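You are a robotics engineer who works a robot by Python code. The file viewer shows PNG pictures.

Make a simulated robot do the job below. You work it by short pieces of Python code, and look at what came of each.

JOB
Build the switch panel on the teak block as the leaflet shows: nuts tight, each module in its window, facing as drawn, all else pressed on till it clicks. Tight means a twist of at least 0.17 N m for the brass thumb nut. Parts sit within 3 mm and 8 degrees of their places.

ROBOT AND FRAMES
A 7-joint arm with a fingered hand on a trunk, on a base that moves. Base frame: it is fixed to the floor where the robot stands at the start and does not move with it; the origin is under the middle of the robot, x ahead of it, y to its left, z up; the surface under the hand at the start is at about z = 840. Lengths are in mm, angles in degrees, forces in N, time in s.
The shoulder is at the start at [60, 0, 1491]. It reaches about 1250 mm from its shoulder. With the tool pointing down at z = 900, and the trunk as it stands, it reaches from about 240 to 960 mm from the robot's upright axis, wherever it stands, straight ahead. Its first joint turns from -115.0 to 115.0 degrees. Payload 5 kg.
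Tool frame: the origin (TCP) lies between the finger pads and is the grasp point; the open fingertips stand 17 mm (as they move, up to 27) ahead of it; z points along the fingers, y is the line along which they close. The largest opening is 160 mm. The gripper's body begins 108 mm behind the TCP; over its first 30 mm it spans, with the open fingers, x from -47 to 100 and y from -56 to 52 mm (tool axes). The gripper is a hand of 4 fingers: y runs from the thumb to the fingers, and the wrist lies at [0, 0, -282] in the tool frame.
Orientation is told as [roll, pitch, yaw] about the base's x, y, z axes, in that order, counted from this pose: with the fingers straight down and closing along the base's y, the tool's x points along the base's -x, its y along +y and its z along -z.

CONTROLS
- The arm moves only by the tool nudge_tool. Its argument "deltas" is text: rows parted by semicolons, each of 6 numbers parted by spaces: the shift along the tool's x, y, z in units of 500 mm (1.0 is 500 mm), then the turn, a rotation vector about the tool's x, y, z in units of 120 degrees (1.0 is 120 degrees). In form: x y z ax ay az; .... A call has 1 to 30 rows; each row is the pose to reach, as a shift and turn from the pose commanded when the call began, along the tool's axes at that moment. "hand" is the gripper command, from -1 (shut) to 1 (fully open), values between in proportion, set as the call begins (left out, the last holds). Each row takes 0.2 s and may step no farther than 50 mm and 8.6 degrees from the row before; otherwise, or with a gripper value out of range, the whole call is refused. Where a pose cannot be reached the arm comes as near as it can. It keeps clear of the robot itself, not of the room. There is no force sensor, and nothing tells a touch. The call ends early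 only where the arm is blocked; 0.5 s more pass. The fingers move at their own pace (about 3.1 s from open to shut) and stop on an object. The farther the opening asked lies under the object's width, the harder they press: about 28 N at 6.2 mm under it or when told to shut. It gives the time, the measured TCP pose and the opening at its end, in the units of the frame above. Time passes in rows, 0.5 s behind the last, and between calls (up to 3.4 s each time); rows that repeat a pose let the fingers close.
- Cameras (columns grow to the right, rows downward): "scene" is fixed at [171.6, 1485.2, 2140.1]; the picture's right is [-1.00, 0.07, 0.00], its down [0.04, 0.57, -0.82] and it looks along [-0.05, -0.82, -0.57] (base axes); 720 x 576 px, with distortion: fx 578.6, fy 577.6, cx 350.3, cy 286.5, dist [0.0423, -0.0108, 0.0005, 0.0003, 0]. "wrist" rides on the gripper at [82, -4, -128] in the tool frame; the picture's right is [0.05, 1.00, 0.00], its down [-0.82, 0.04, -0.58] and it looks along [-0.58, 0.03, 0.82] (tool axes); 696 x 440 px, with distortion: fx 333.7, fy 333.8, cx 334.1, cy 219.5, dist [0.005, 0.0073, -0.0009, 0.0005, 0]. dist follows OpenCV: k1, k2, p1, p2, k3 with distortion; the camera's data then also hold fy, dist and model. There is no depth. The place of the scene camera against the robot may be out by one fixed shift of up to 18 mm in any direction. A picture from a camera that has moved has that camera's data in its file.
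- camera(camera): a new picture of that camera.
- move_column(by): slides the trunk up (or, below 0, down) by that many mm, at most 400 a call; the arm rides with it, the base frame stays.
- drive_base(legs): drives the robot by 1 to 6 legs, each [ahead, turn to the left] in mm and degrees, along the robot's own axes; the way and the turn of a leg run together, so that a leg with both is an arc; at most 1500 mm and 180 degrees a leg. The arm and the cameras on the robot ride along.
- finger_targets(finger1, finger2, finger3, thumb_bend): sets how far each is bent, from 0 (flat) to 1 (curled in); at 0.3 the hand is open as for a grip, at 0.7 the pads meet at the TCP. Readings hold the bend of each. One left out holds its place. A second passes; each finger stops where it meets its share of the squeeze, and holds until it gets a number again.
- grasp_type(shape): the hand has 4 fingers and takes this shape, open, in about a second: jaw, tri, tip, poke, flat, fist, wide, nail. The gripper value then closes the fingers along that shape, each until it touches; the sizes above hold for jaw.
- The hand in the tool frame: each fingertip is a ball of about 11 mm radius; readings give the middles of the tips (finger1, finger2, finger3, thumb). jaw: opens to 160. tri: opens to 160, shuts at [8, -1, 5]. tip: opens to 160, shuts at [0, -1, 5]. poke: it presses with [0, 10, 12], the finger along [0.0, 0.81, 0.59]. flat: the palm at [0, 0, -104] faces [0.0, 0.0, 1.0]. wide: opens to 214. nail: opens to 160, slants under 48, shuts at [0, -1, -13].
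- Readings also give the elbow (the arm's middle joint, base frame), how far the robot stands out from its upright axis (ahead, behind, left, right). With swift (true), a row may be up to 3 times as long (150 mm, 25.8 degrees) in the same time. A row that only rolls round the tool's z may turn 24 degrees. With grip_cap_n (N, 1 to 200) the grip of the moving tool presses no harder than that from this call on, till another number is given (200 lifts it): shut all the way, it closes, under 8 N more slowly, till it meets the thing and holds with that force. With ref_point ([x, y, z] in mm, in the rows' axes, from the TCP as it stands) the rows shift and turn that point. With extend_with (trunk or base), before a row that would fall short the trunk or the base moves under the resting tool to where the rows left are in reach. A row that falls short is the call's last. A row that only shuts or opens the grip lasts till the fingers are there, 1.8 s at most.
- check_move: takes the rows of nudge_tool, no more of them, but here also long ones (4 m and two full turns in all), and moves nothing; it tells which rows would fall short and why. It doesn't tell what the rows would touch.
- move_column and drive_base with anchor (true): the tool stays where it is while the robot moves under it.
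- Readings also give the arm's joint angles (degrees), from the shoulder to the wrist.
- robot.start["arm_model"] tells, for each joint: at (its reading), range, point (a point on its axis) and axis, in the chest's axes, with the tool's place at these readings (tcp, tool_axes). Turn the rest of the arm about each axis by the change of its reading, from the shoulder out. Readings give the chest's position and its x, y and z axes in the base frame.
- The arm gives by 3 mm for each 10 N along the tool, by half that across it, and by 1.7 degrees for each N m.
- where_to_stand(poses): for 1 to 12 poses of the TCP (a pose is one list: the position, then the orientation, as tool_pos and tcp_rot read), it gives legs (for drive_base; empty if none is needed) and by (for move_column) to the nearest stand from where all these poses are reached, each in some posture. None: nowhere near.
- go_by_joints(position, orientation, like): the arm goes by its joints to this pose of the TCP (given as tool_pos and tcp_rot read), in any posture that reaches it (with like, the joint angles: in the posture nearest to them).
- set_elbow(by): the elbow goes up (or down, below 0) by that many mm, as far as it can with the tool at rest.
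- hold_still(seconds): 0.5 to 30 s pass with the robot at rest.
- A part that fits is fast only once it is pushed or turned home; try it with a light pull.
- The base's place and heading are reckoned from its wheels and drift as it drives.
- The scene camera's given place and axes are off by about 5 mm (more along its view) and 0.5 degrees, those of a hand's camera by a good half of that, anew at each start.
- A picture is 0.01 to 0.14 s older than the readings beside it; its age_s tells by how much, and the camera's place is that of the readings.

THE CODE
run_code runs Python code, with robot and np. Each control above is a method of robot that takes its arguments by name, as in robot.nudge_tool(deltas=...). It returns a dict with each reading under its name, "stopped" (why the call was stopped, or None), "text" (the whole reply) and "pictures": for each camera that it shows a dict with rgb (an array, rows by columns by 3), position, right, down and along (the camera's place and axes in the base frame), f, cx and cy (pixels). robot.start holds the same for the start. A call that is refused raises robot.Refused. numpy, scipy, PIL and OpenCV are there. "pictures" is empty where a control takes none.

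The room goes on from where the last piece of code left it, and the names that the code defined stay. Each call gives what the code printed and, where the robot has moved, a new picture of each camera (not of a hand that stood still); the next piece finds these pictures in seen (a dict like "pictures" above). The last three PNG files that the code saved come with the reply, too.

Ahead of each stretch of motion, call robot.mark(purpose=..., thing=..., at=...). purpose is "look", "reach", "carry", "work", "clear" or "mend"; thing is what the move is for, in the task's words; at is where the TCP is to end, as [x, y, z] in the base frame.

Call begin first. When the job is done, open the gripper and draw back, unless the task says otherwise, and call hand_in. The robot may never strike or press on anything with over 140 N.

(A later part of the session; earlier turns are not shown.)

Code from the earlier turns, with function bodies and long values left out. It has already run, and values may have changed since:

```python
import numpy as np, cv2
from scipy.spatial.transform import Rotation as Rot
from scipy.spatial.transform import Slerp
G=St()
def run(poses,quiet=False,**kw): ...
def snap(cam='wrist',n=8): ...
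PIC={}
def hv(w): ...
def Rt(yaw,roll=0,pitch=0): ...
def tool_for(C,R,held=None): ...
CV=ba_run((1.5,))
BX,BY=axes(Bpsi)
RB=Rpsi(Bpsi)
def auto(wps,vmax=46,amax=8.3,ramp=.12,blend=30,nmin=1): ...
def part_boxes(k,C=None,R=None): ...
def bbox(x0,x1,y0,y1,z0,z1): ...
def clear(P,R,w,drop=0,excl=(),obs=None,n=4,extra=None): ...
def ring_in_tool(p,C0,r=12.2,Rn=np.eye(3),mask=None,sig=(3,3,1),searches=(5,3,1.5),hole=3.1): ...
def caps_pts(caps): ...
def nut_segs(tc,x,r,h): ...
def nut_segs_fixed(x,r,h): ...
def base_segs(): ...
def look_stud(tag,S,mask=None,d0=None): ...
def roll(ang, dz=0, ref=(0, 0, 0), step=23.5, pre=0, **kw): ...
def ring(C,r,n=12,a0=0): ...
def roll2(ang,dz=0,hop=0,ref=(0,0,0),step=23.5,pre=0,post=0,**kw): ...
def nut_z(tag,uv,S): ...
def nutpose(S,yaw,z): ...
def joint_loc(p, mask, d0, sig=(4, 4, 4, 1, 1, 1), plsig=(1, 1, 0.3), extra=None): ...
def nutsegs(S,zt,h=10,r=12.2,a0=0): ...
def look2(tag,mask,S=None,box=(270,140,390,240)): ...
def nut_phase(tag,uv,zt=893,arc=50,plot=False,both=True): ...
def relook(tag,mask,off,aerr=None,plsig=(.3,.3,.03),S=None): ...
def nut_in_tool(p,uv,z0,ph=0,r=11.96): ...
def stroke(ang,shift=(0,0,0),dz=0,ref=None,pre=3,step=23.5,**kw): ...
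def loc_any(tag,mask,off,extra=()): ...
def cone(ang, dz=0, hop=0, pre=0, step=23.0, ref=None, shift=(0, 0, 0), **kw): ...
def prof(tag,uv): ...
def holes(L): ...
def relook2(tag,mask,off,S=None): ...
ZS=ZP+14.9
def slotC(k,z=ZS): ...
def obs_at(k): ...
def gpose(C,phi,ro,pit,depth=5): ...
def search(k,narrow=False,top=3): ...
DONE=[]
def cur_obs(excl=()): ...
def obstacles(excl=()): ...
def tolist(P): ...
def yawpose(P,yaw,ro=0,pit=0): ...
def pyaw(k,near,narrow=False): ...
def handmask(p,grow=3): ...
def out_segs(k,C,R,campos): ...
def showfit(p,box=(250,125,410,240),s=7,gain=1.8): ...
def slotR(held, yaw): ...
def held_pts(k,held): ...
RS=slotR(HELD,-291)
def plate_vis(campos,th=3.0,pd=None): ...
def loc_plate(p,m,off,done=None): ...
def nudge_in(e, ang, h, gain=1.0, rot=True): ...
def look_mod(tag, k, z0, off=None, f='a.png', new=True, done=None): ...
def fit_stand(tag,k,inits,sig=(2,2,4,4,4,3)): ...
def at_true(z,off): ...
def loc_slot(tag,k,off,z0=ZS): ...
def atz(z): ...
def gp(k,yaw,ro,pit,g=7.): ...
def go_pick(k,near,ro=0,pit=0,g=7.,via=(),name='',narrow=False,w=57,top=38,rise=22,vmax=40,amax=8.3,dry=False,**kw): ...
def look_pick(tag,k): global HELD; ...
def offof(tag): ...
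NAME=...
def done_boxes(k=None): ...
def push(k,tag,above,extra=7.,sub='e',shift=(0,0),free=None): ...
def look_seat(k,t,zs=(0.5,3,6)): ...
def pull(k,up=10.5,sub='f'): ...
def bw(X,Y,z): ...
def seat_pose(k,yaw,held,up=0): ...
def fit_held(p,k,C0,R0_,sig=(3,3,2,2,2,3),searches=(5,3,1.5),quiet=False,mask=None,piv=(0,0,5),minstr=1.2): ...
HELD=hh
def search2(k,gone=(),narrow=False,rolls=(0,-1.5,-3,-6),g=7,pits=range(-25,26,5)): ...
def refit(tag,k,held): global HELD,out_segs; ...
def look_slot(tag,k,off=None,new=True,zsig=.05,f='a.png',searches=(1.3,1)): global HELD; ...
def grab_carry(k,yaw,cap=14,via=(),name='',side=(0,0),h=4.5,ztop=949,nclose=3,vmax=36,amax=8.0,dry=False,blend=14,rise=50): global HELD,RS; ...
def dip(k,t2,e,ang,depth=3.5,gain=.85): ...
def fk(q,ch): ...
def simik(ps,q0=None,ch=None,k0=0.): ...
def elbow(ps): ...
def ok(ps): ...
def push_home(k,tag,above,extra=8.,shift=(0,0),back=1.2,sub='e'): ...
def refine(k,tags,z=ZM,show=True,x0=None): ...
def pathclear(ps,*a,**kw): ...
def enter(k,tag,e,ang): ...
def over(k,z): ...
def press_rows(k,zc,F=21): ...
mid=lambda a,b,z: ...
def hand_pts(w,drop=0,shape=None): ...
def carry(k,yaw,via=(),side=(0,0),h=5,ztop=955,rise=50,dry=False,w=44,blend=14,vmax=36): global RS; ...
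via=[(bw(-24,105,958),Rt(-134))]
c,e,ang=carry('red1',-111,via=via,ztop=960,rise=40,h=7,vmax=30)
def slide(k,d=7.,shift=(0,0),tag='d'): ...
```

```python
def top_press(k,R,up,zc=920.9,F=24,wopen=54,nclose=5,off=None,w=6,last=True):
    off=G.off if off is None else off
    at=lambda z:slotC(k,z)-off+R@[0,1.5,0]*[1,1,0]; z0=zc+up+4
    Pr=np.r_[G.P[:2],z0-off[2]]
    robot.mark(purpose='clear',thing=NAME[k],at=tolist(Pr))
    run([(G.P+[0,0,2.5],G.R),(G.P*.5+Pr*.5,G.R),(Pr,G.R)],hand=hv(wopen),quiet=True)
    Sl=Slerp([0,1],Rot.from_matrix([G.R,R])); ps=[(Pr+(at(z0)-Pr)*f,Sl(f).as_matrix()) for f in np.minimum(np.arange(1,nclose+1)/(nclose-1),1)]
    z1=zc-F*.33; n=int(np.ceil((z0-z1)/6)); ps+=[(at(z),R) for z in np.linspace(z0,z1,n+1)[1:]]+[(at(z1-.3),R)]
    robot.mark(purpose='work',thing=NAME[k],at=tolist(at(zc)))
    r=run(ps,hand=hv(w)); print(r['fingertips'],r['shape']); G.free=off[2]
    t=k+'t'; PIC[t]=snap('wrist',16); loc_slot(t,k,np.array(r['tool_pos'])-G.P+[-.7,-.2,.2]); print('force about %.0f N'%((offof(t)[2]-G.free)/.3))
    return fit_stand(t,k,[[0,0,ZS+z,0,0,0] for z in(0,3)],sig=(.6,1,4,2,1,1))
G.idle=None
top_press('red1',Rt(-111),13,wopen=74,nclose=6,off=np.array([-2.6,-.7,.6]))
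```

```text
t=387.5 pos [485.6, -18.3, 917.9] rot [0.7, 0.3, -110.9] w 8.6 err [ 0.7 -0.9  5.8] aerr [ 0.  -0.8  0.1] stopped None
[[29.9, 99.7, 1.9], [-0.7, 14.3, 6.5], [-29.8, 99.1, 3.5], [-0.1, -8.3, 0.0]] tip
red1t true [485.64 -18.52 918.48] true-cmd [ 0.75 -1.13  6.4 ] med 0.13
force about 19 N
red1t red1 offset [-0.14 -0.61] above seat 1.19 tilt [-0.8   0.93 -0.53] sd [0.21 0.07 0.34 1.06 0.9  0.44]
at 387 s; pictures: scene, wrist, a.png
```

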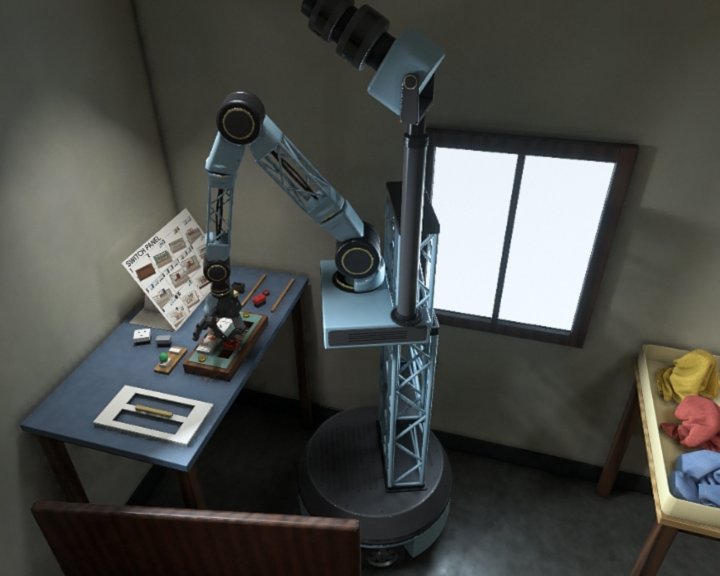

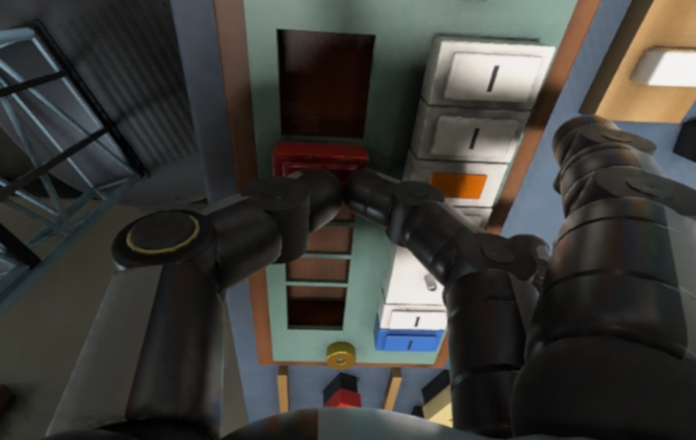

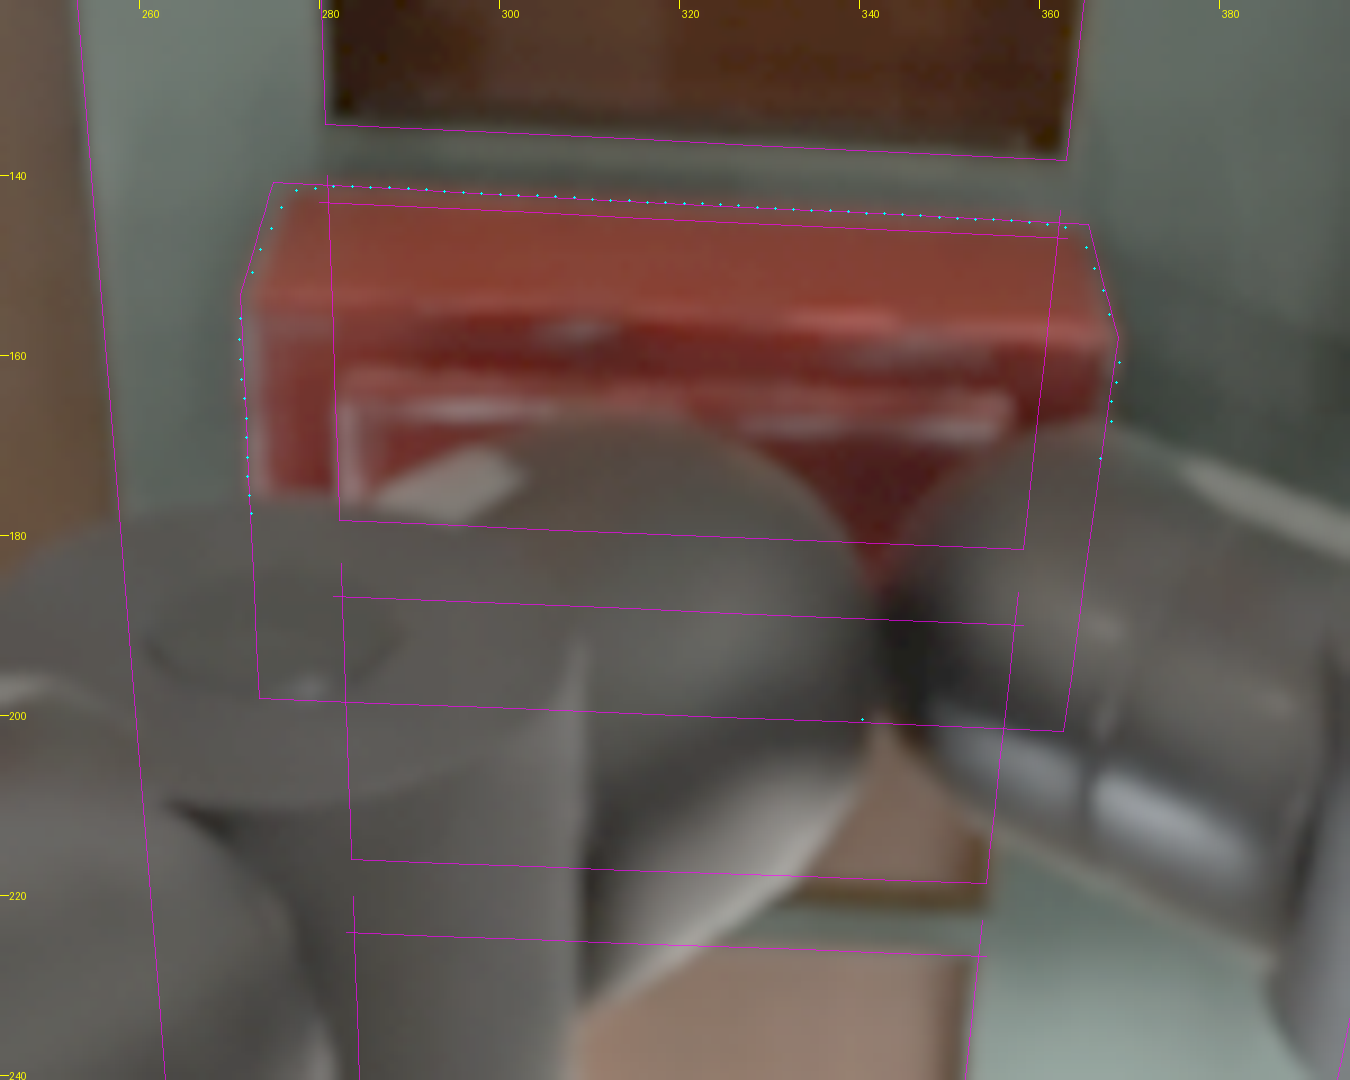

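```python
DONE.append('red1')
Pg,Rg=gp('pin3',pyaw('pin3',7),0,4)
via=[(bw(-45,-15,948),Rt(-105)),(bw(-85,170,948),Rt(-35,0,2)),(bw(-62,280,932),Rt(4,0,4))]
go_pick('pin3',7,0,4,name=NAME['pin3'],via=via,w=60,rise=16,top=32,dry=True)
print(clear(Pg+G.off,Rg,44,10,excl=('pin3',)))
```

```text
('elbow X 13..151, end', array([ 149.,   21., 1447.]), 'j7 -79')
yaw 6.910632800559895 20 [(6.3, 'pin3', 'f2', 19), (8.2, 'leaflet', 'th', 16), (23.2, 'w2', 'f2', 2), (24.3, 'table', 'th', 19), (24.9, 'orange', 'f2', 2)] True
[(13.0, 'leaflet', 'palm'), (24.3, 'table', 'th'), (39.7, 'grey', 'f2'), (45.5, 'board', 'idle')]
at 387 s; pictures: scene, wrist
```

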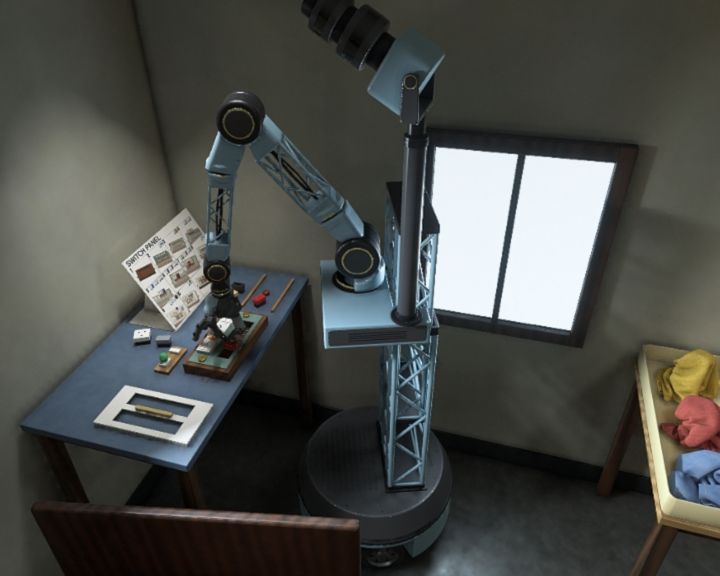

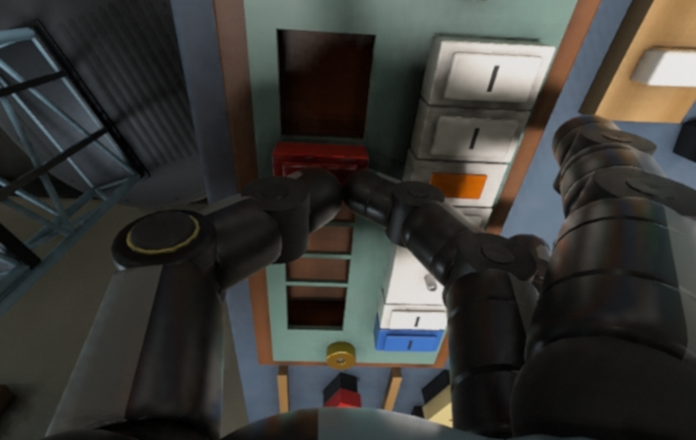

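```python
def go_pick(k,near,ro=0,pit=0,g=7.,via=(),name='',narrow=False,w=57,top=38,rise=22,vmax=38,amax=8.3,dry=False,dwell=True,blend=20,dy=0,**kw):
    yw=pyaw(k,near,narrow); Pg,Rg=gp(k,yw,ro,pit,g); Pg=Pg+Rg@[0,dy,0]
    wps=([(G.P+[0,0,rise],G.R)] if rise else [])+list(via)+[(Pg+[0,0,top],Rg),(Pg,Rg)]
    ps=auto(wps,blend=blend,vmax=vmax,amax=amax,ramp=.2)
    if rise and dwell: ps=[(G.P+[0,0,1],G.R)]+ps
    print('yaw',yw,len(ps),pathclear(ps,w,n=5,skip=2 if rise else 0),ok(ps))
    if dry: return
    robot.mark(purpose='reach',thing=name or NAME[k],at=tolist(Pg))
    r=run(ps,hand=hv(w),**kw); G.yaw=yw; G.g=g
    return look_pick(k+'a',k)
via=[(bw(-45,-15,948),Rt(-105)),(bw(-95,170,948),Rt(-35,0,2)),(bw(-78,298,925),Rt(5,1,4))]
go_pick('pin3',7,1,4,via=via,w=60,rise=20,top=24,dry=True,dwell=False,blend=14)
```

```text
('elbow X 16..144, end', array([ 143.,   20., 1449.]), 'j7 -78')
yaw 6.910632800559895 19 [(6.2, 'pin3', 'f2', 18), (15.5, 'leaflet', 'palm', 18), (23.6, 'table', 'f2', 18), (30.4, 'w2', 'f2', 3), (30.5, 'red1', 'th', 2)] True
at 387 s; pictures: scene, wrist
```

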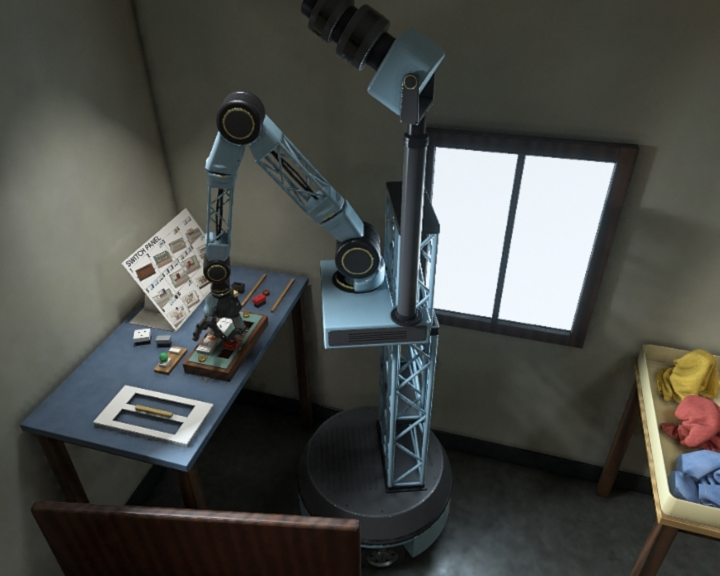

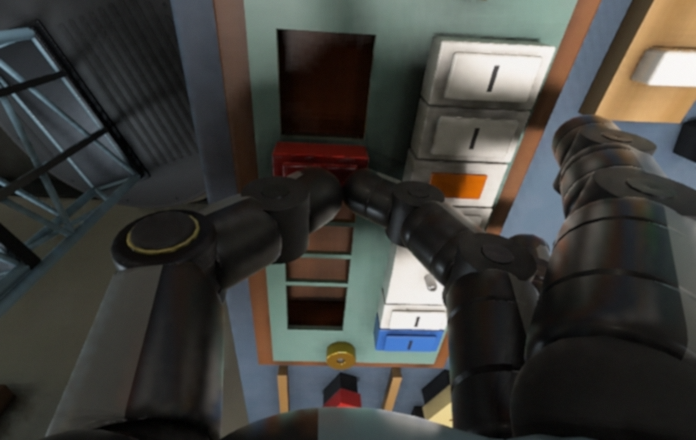

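```python
via=[(bw(-45,-15,948),Rt(-105)),(bw(-95,170,948),Rt(-35,0,2)),(bw(-78,298,925),Rt(5,.5,3))]
p=go_pick('pin3',7,.5,3,via=via,w=60,rise=20,top=24,dwell=False,blend=14)
```

```text
('elbow X 16..149, end', array([ 148.,   19., 1451.]), 'j7 -78')
yaw 6.910632800559895 19 [(6.2, 'pin3', 'f2', 18), (13.8, 'leaflet', 'palm', 18), (23.9, 'table', 'f2', 18), (30.4, 'w2', 'f2', 3), (30.5, 'red1', 'th', 2)] True
t=391.9 pos [798.3, -125.2, 881.5] rot [-0.5, 2.8, 6.7] w 59.8 err [ 0.  -2.6  1.1] aerr [ 0.  -0.2 -0.2] stopped None
pin3 in tool [2.33 2.69 5.69] err [ 2.13  2.97 -1.31] dyaw 0.5 med 0.11 | top vs pinch (world) [-2.4   2.71 -0.6 ]
at 392 s; pictures: scene, wrist, a.png
```

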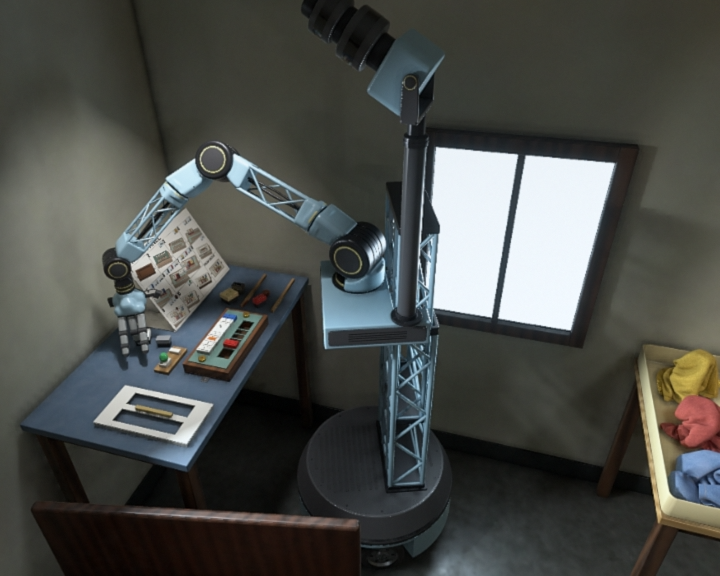

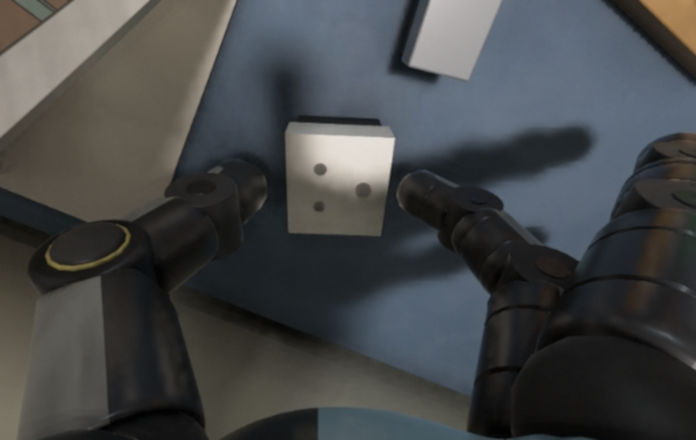

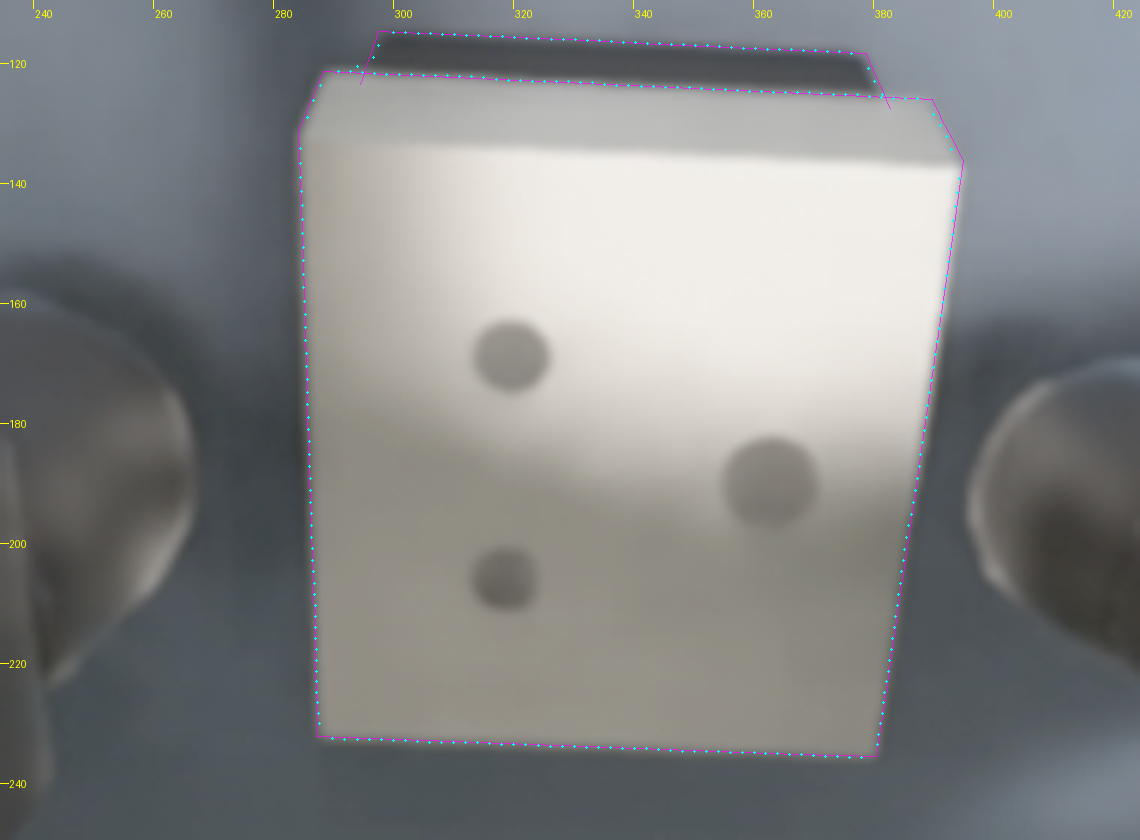

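```python
G.g=7.0
via=[(bw(-82,290,945),Rt(5,.5,3)),(bw(-100,160,966),Rt(-40,.5,3))]
grab_carry('pin3',-111,name=NAME['pin3'],via=via,ztop=960,h=5.5,side=(-1.6,0),rise=34,dry=True)
for up in(15,13,11): print(up,clear(*tool_for(slotC('pin3',ZS+up),RS,(np.array([0,0,7.]),HELD[1])),44,19,excl=('pin3',),n=3))
```

```text
('elbow X 24..152, end', array([  24., -151., 1649.]), 'j7 29')
20 [(4.3, 'red1', 'held', 18), (5.5, 'block', 'held', 19), (15.1, 'orange', 'idle', 19), (15.2, 'w2', 'idle', 19), (15.4, 'leaflet', 'th', 1)] True
at seat [(-5.4, 'orange', 'idle'), (-2.8, 'w2', 'idle'), (-2.6, 'w1', 'idle'), (1.9, 'block', 'idle')]
15 [(3.9, 'orange', 'idle'), (4.9, 'w2', 'idle'), (7.8, 'w1', 'idle')]
13 [(2.0, 'orange', 'idle'), (3.2, 'w2', 'idle'), (6.0, 'w1', 'idle')]
11 [(0.3, 'orange', 'idle'), (1.6, 'w2', 'idle'), (4.2, 'w1', 'idle')]
at 392 s; pictures: scene, wrist
```

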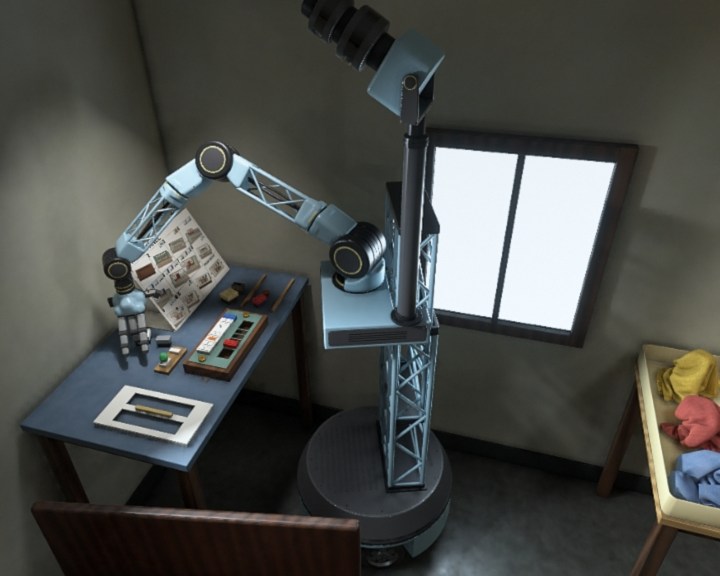

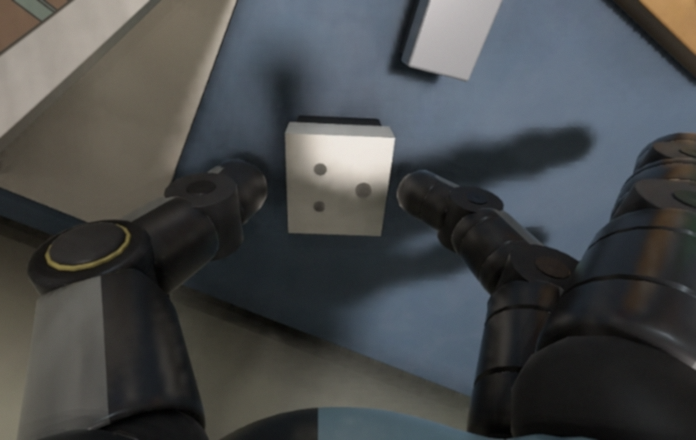

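```python
G.off=np.array([-2.5,-.9,.5])
c,e,ang=grab_carry('pin3',-111,name=NAME['pin3'],via=via,ztop=960,h=5.5,side=(-1.6,0),rise=34)
```

```text
('elbow X 24..152, end', array([  24., -151., 1650.]), 'j7 29')
20 [(4.3, 'red1', 'held', 18), (5.5, 'block', 'held', 19), (15.1, 'orange', 'idle', 19), (15.2, 'w2', 'idle', 19), (15.3, 'leaflet', 'th', 1)] True
t=397.5 pos [495.0, 18.4, 929.1] rot [-0.1, 3.5, -111.1] w 40.4 err [-2.3 -1.6 -0.3] aerr [0.1 0.  0.4] stopped None
[[30.3, 94.9, 3.3], [0.7, 28.9, 6.3], [-30.6, 94.7, 3.1], [0.3, -33.7, 4.6]]
in grip [ 0.67 -1.01  7.35] expected [0.2 0.2 7. ] turned [-2.46 -0.46 -0.47] sd [0.06 0.03 0.09 0.21 0.12 0.08]
pin3b held [ 0.67 -1.01  7.35] (0.14) | bottom vs window [-0.95 -0.57  4.8 ] tilt [ 2.62 -0.44  0.56] | true-cmd [-3.73 -1.39  0.08] med 0.11 n 358
at 398 s; pictures: scene, wrist, b.png, a.png
```

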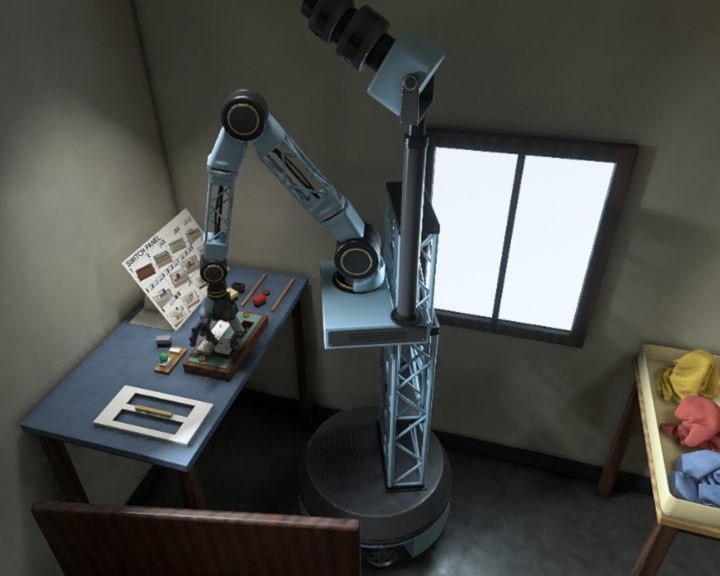

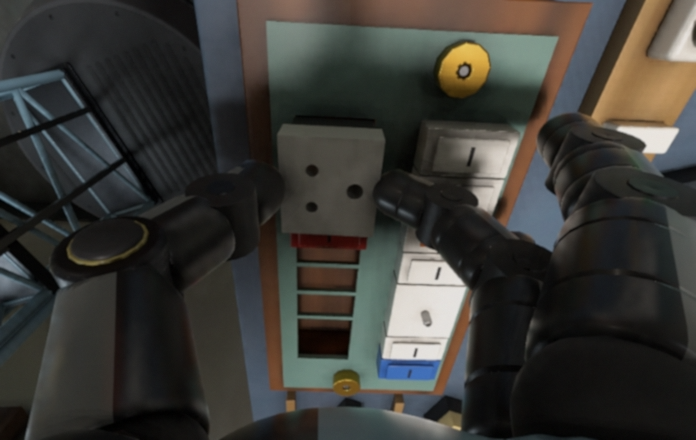

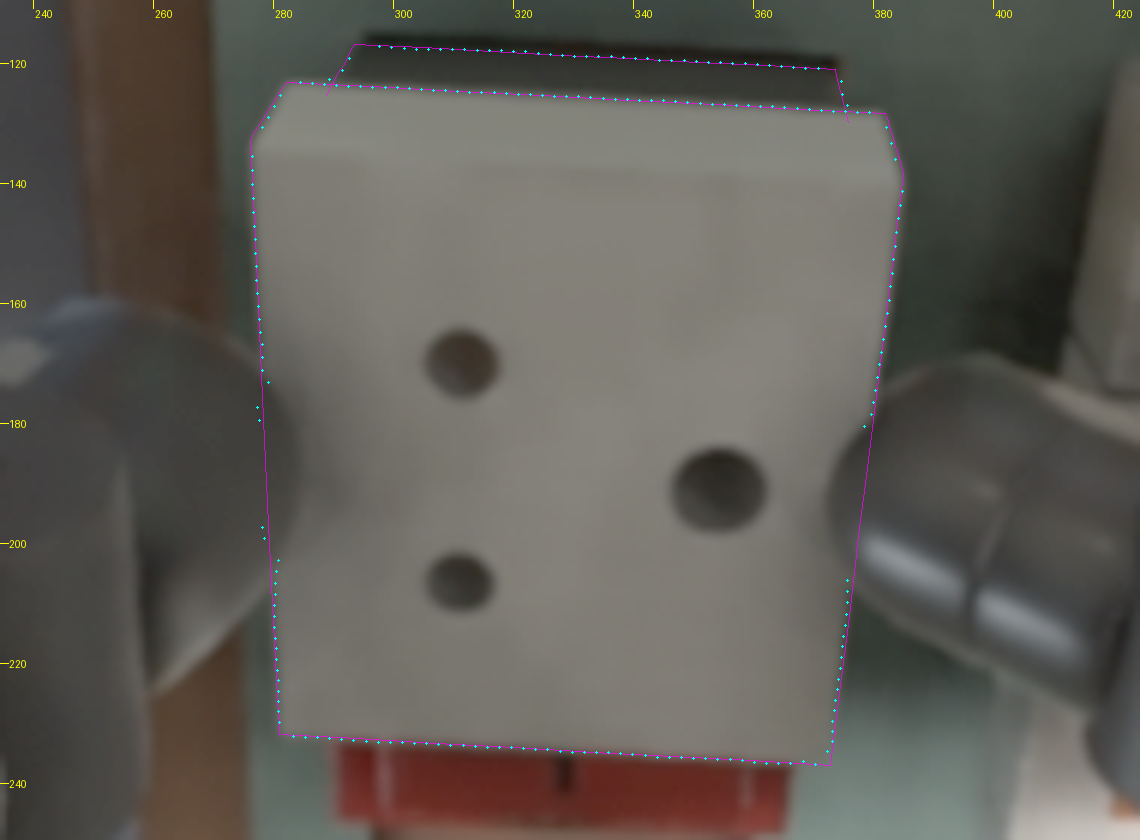

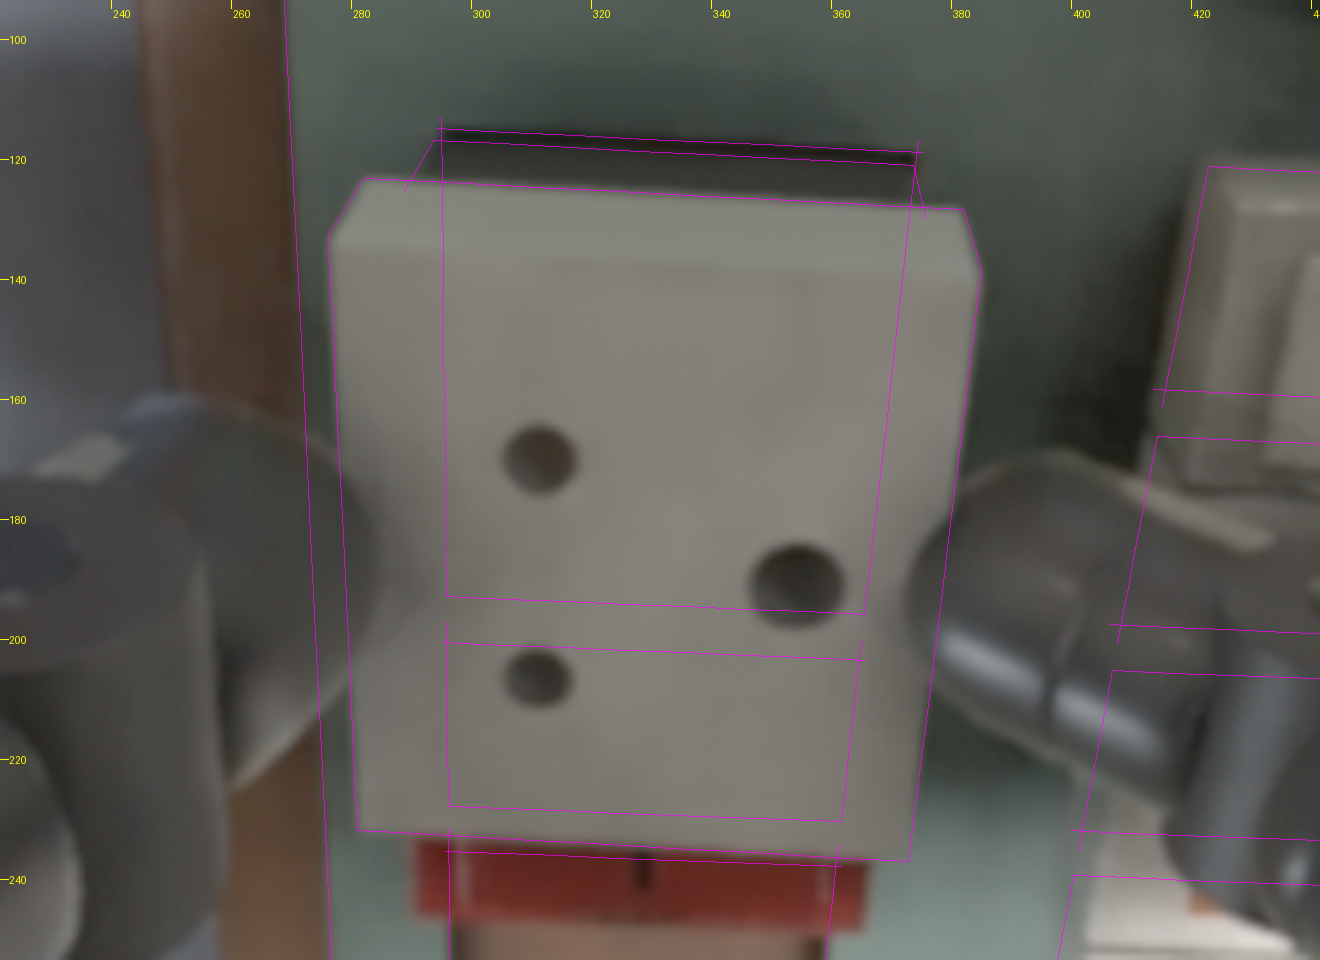

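```python
x=enter('pin3','pin3b',e,ang*[.5,1,1])
```

```text
pin3c held [ 0.59 -1.    7.3 ] (0.21) | bottom vs window [-1.76 -0.08  2.77] tilt [1.68 0.59 0.06] | true-cmd [-3.21 -0.31  1.01] med 0.09 n 351
still off
at 398 s; pictures: scene, wrist, a.png
```

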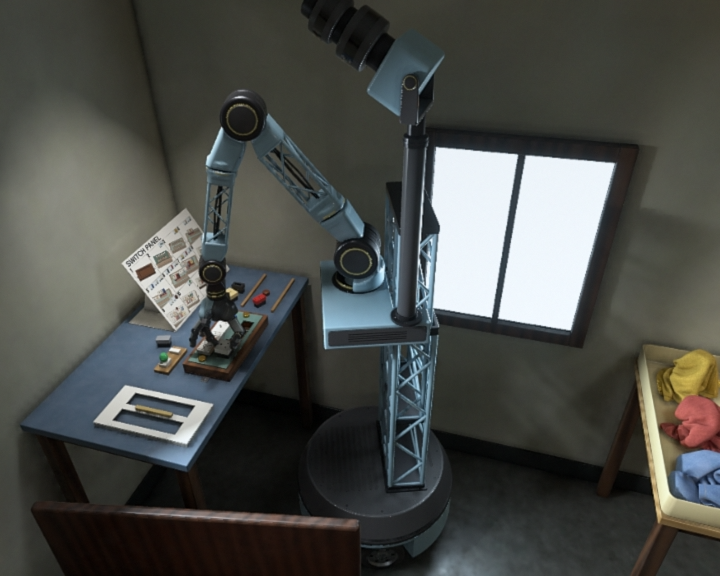

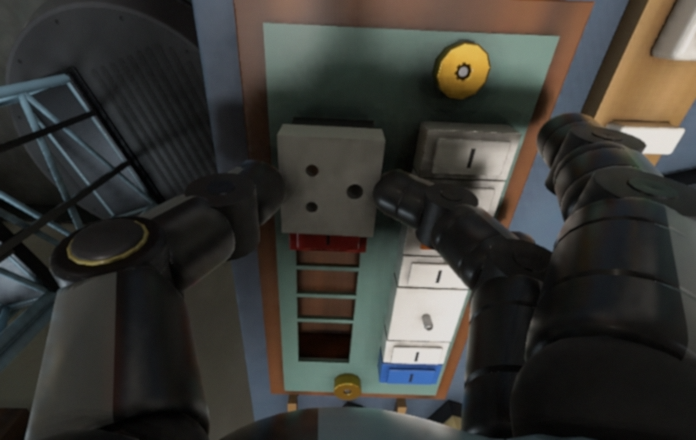

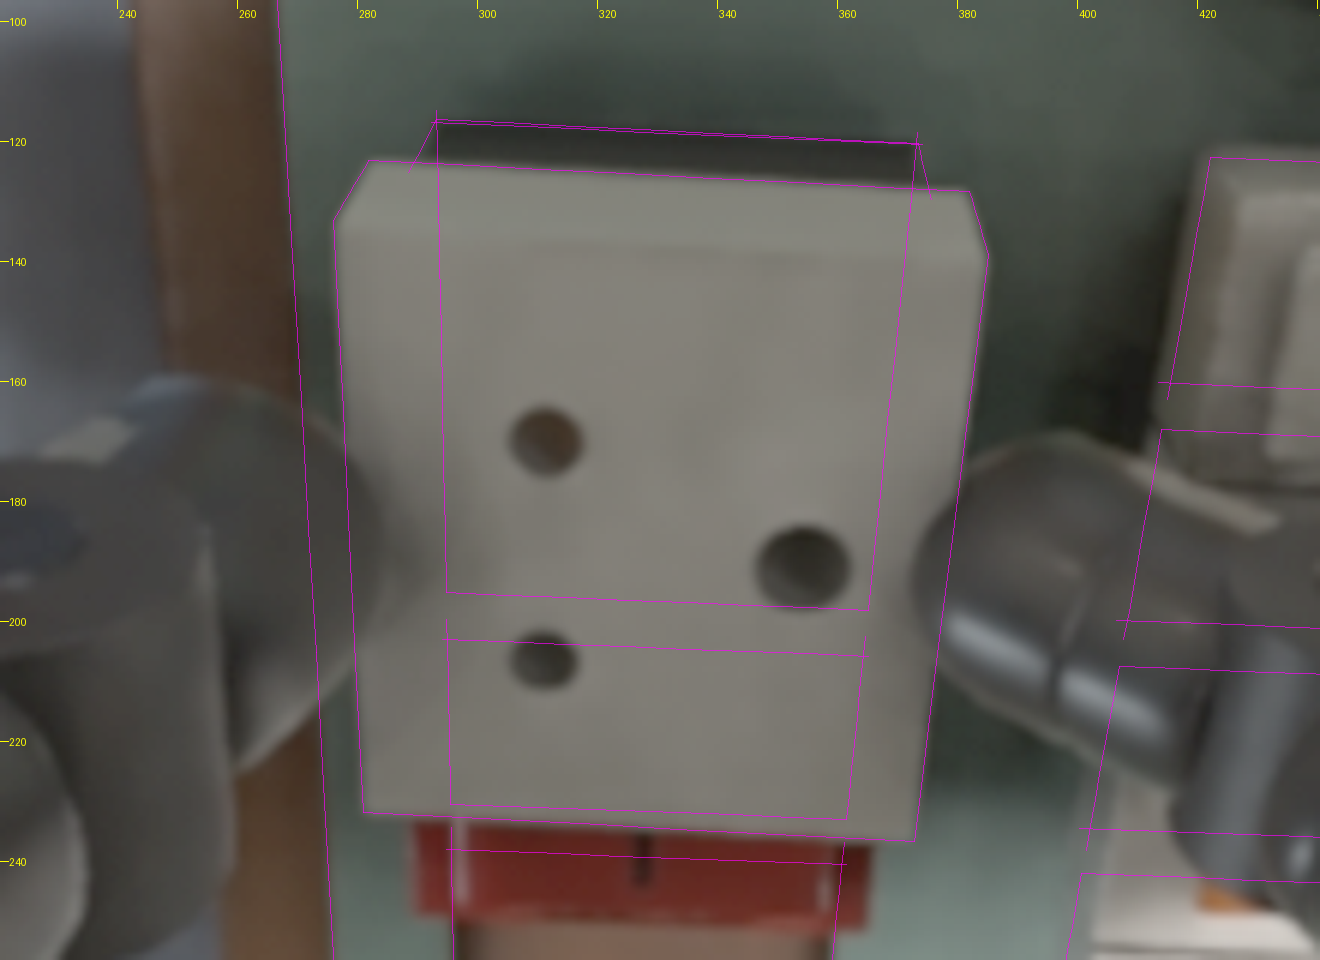

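```python
x=dip('pin3','pin3c',np.array([-1.45,-.08,2.77]),x[2],gain=.95)
```

```text
pin3d true [494.97  17.11 920.59] true-cmd [-2.51 -0.36  0.49] med 0.10
bottom if unshifted [-0.6   0.63 -4.03]
pin3d pin3 offset [-0.38 -0.39] above seat 15.87 tilt [ 1.44 -0.58  0.06] sd [0.06 0.03 0.11 0.28 0.33 0.08]
give [-0.21  0.67 -0.53]
at 399 s; pictures: scene, wrist, a.png
```

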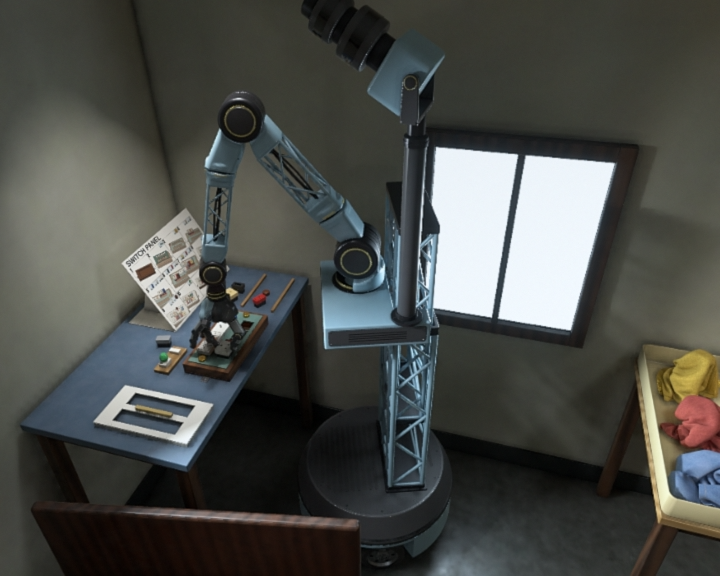

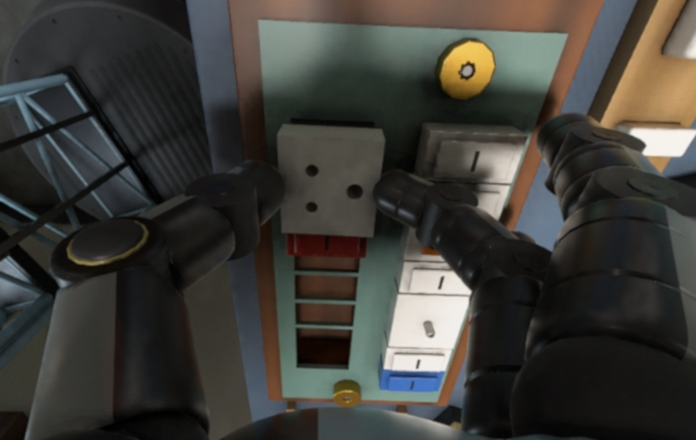

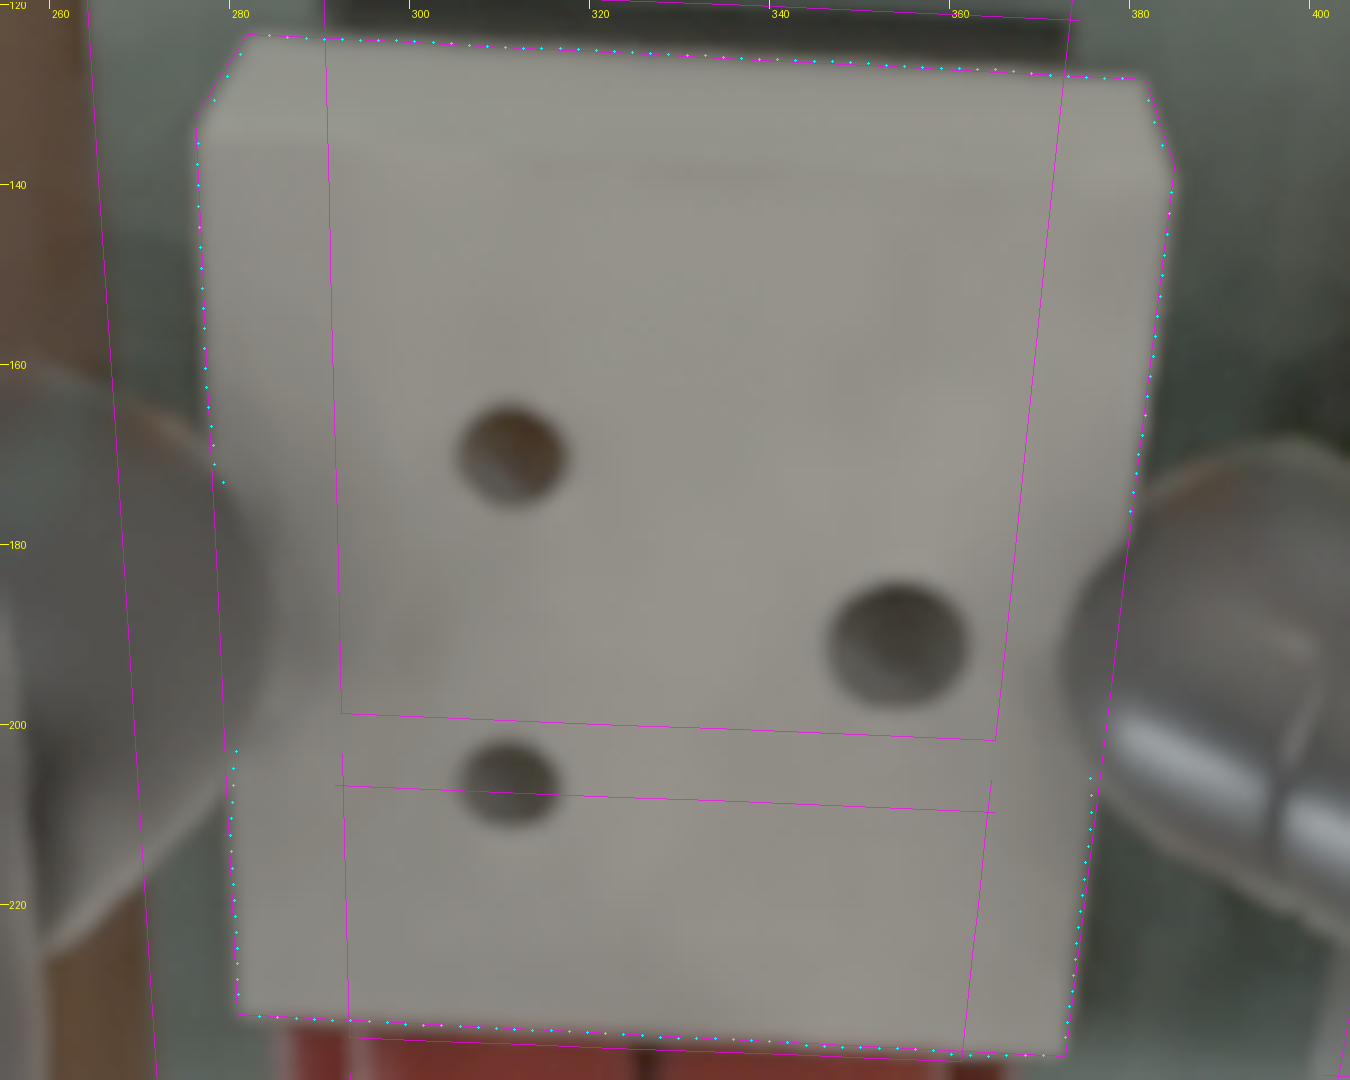

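```python
def tipgap(tag,dz,k):
    Pt,Rtl=CV[tag]['T']; X=Pt-[0,0,dz]+PIC[tag]['tips']@Rtl.T; out=[]
    for i,x in enumerate(X):
        best=(1e9,'')
        for n in DONE:
            for C,Rb,h in part_boxes(n,slotC(n),RB):
                q=np.abs((x-C)@Rb)-np.array(h); best=min(best,(round(np.linalg.norm(np.clip(q,0,None))-(13 if i==3 else 11),1),n))
        out.append(best)
    return out
for dz in(0,3,5): print(dz,tipgap('pin3d',dz,'pin3'))
```

```text
0 [(np.float64(10.3), 'w1'), (np.float64(11.7), 'w1'), (np.float64(6.4), 'orange'), (np.float64(20.8), 'red1')]
3 [(np.float64(7.7), 'w1'), (np.float64(9.6), 'w1'), (np.float64(3.5), 'orange'), (np.float64(19.2), 'red1')]
5 [(np.float64(5.9), 'w1'), (np.float64(8.3), 'w1'), (np.float64(1.6), 'orange'), (np.float64(18.2), 'red1')]
at 399 s; pictures: none, as the robot has not moved
```

```python
slide('pin3',5.2,shift=(0.1,0))
```

```text
t=399.8 pos [495.3, 17.4, 916.1] rot [-0.8, 3.8, -111.7] w 40.4 err [-2.1  0.   1.2] aerr [ 0.1 -0.1  0.4] stopped None
[[30.3, 94.9, 3.3], [0.7, 28.9, 6.3], [-30.6, 94.7, 3.1], [0.3, -33.7, 4.6]]
pin3e true [495.02  17.34 916.09] true-cmd [-2.43 -0.04  1.18] med 0.09
force about 3 N
pin3e pin3 offset [-0.58 -0.43] above seat 11.30 tilt [ 1.74 -0.2   0.07] sd [0.05 0.03 0.11 0.27 0.31 0.08]
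at 400 s; pictures: scene, wrist, a.png
```

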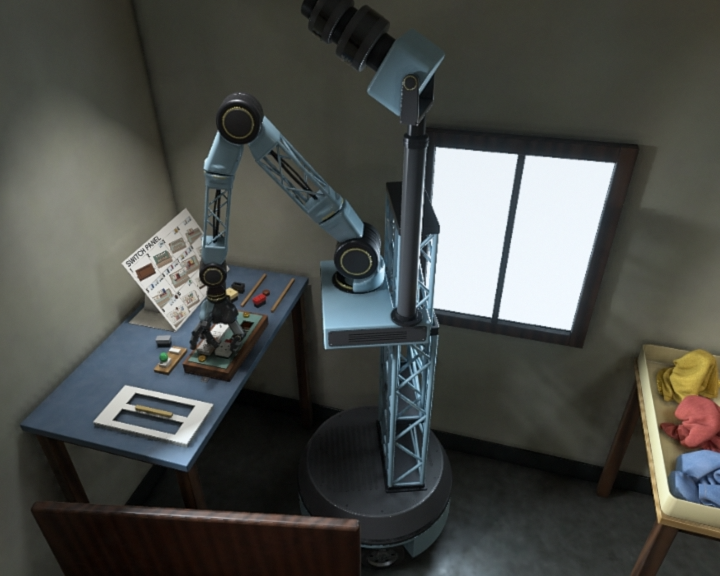

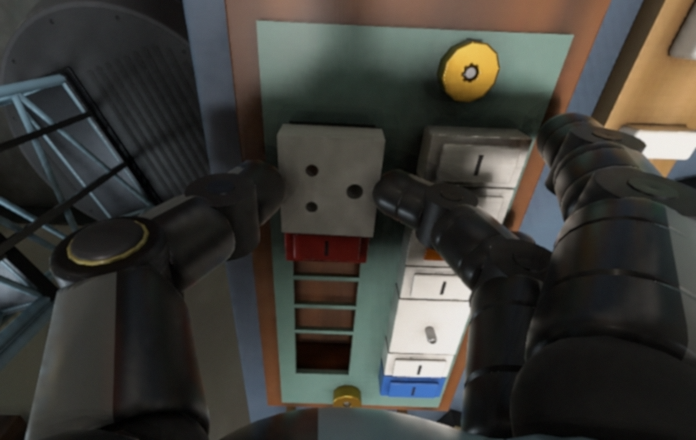

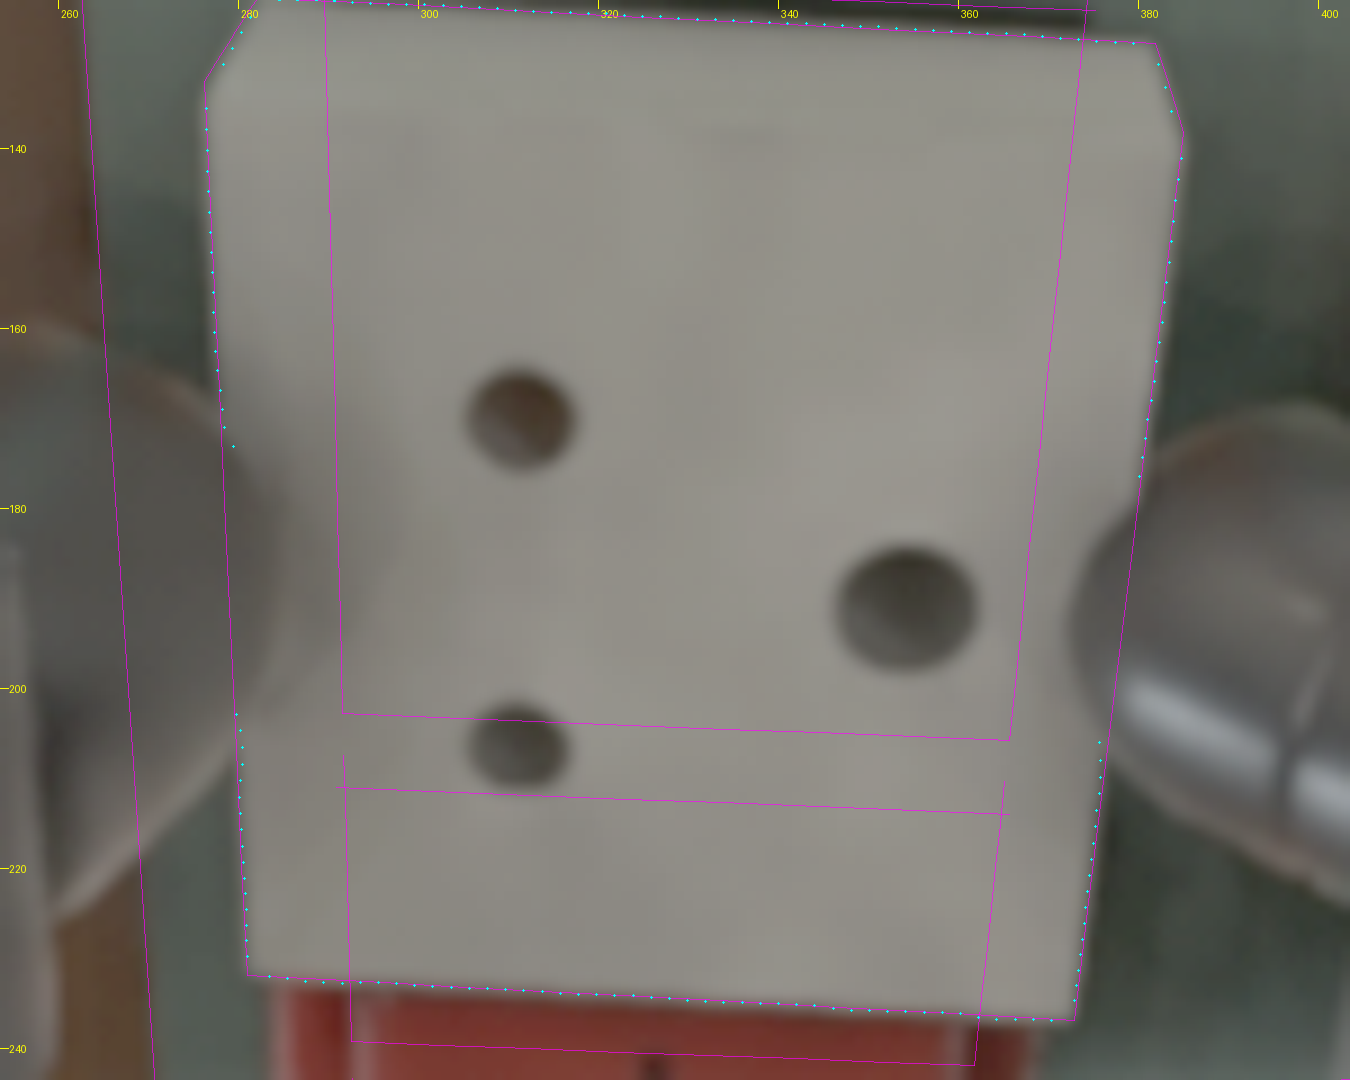

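```python
top_press('pin3',Rt(-111),11.5,zc=917.5,wopen=52,nclose=4,off=np.array([-2.4,-.3,.6]),w=10)
```

```text
t=402.8 pos [498.1, 18.1, 921.6] rot [0.0, 0.1, -110.9] w 20.4 err [-0.3  0.2 12.9] aerr [ 0.1 -0.   0.1] stopped None
[[30.5, 114.3, -6.1], [0.1, 15.6, 4.3], [-29.6, 119.0, -8.9], [-0.2, -17.0, 2.3]] tip
pin3t true [497.61  17.6  922.68] true-cmd [-0.81 -0.32 14.  ] med 0.14
force about 45 N
pin3t pin3 offset [ 0.95 -0.69] above seat -0.87 tilt [1.53 0.17 0.12] sd [0.08 0.06 0.26 0.74 0.63 0.28]
at 403 s; pictures: scene, wrist, a.png
```

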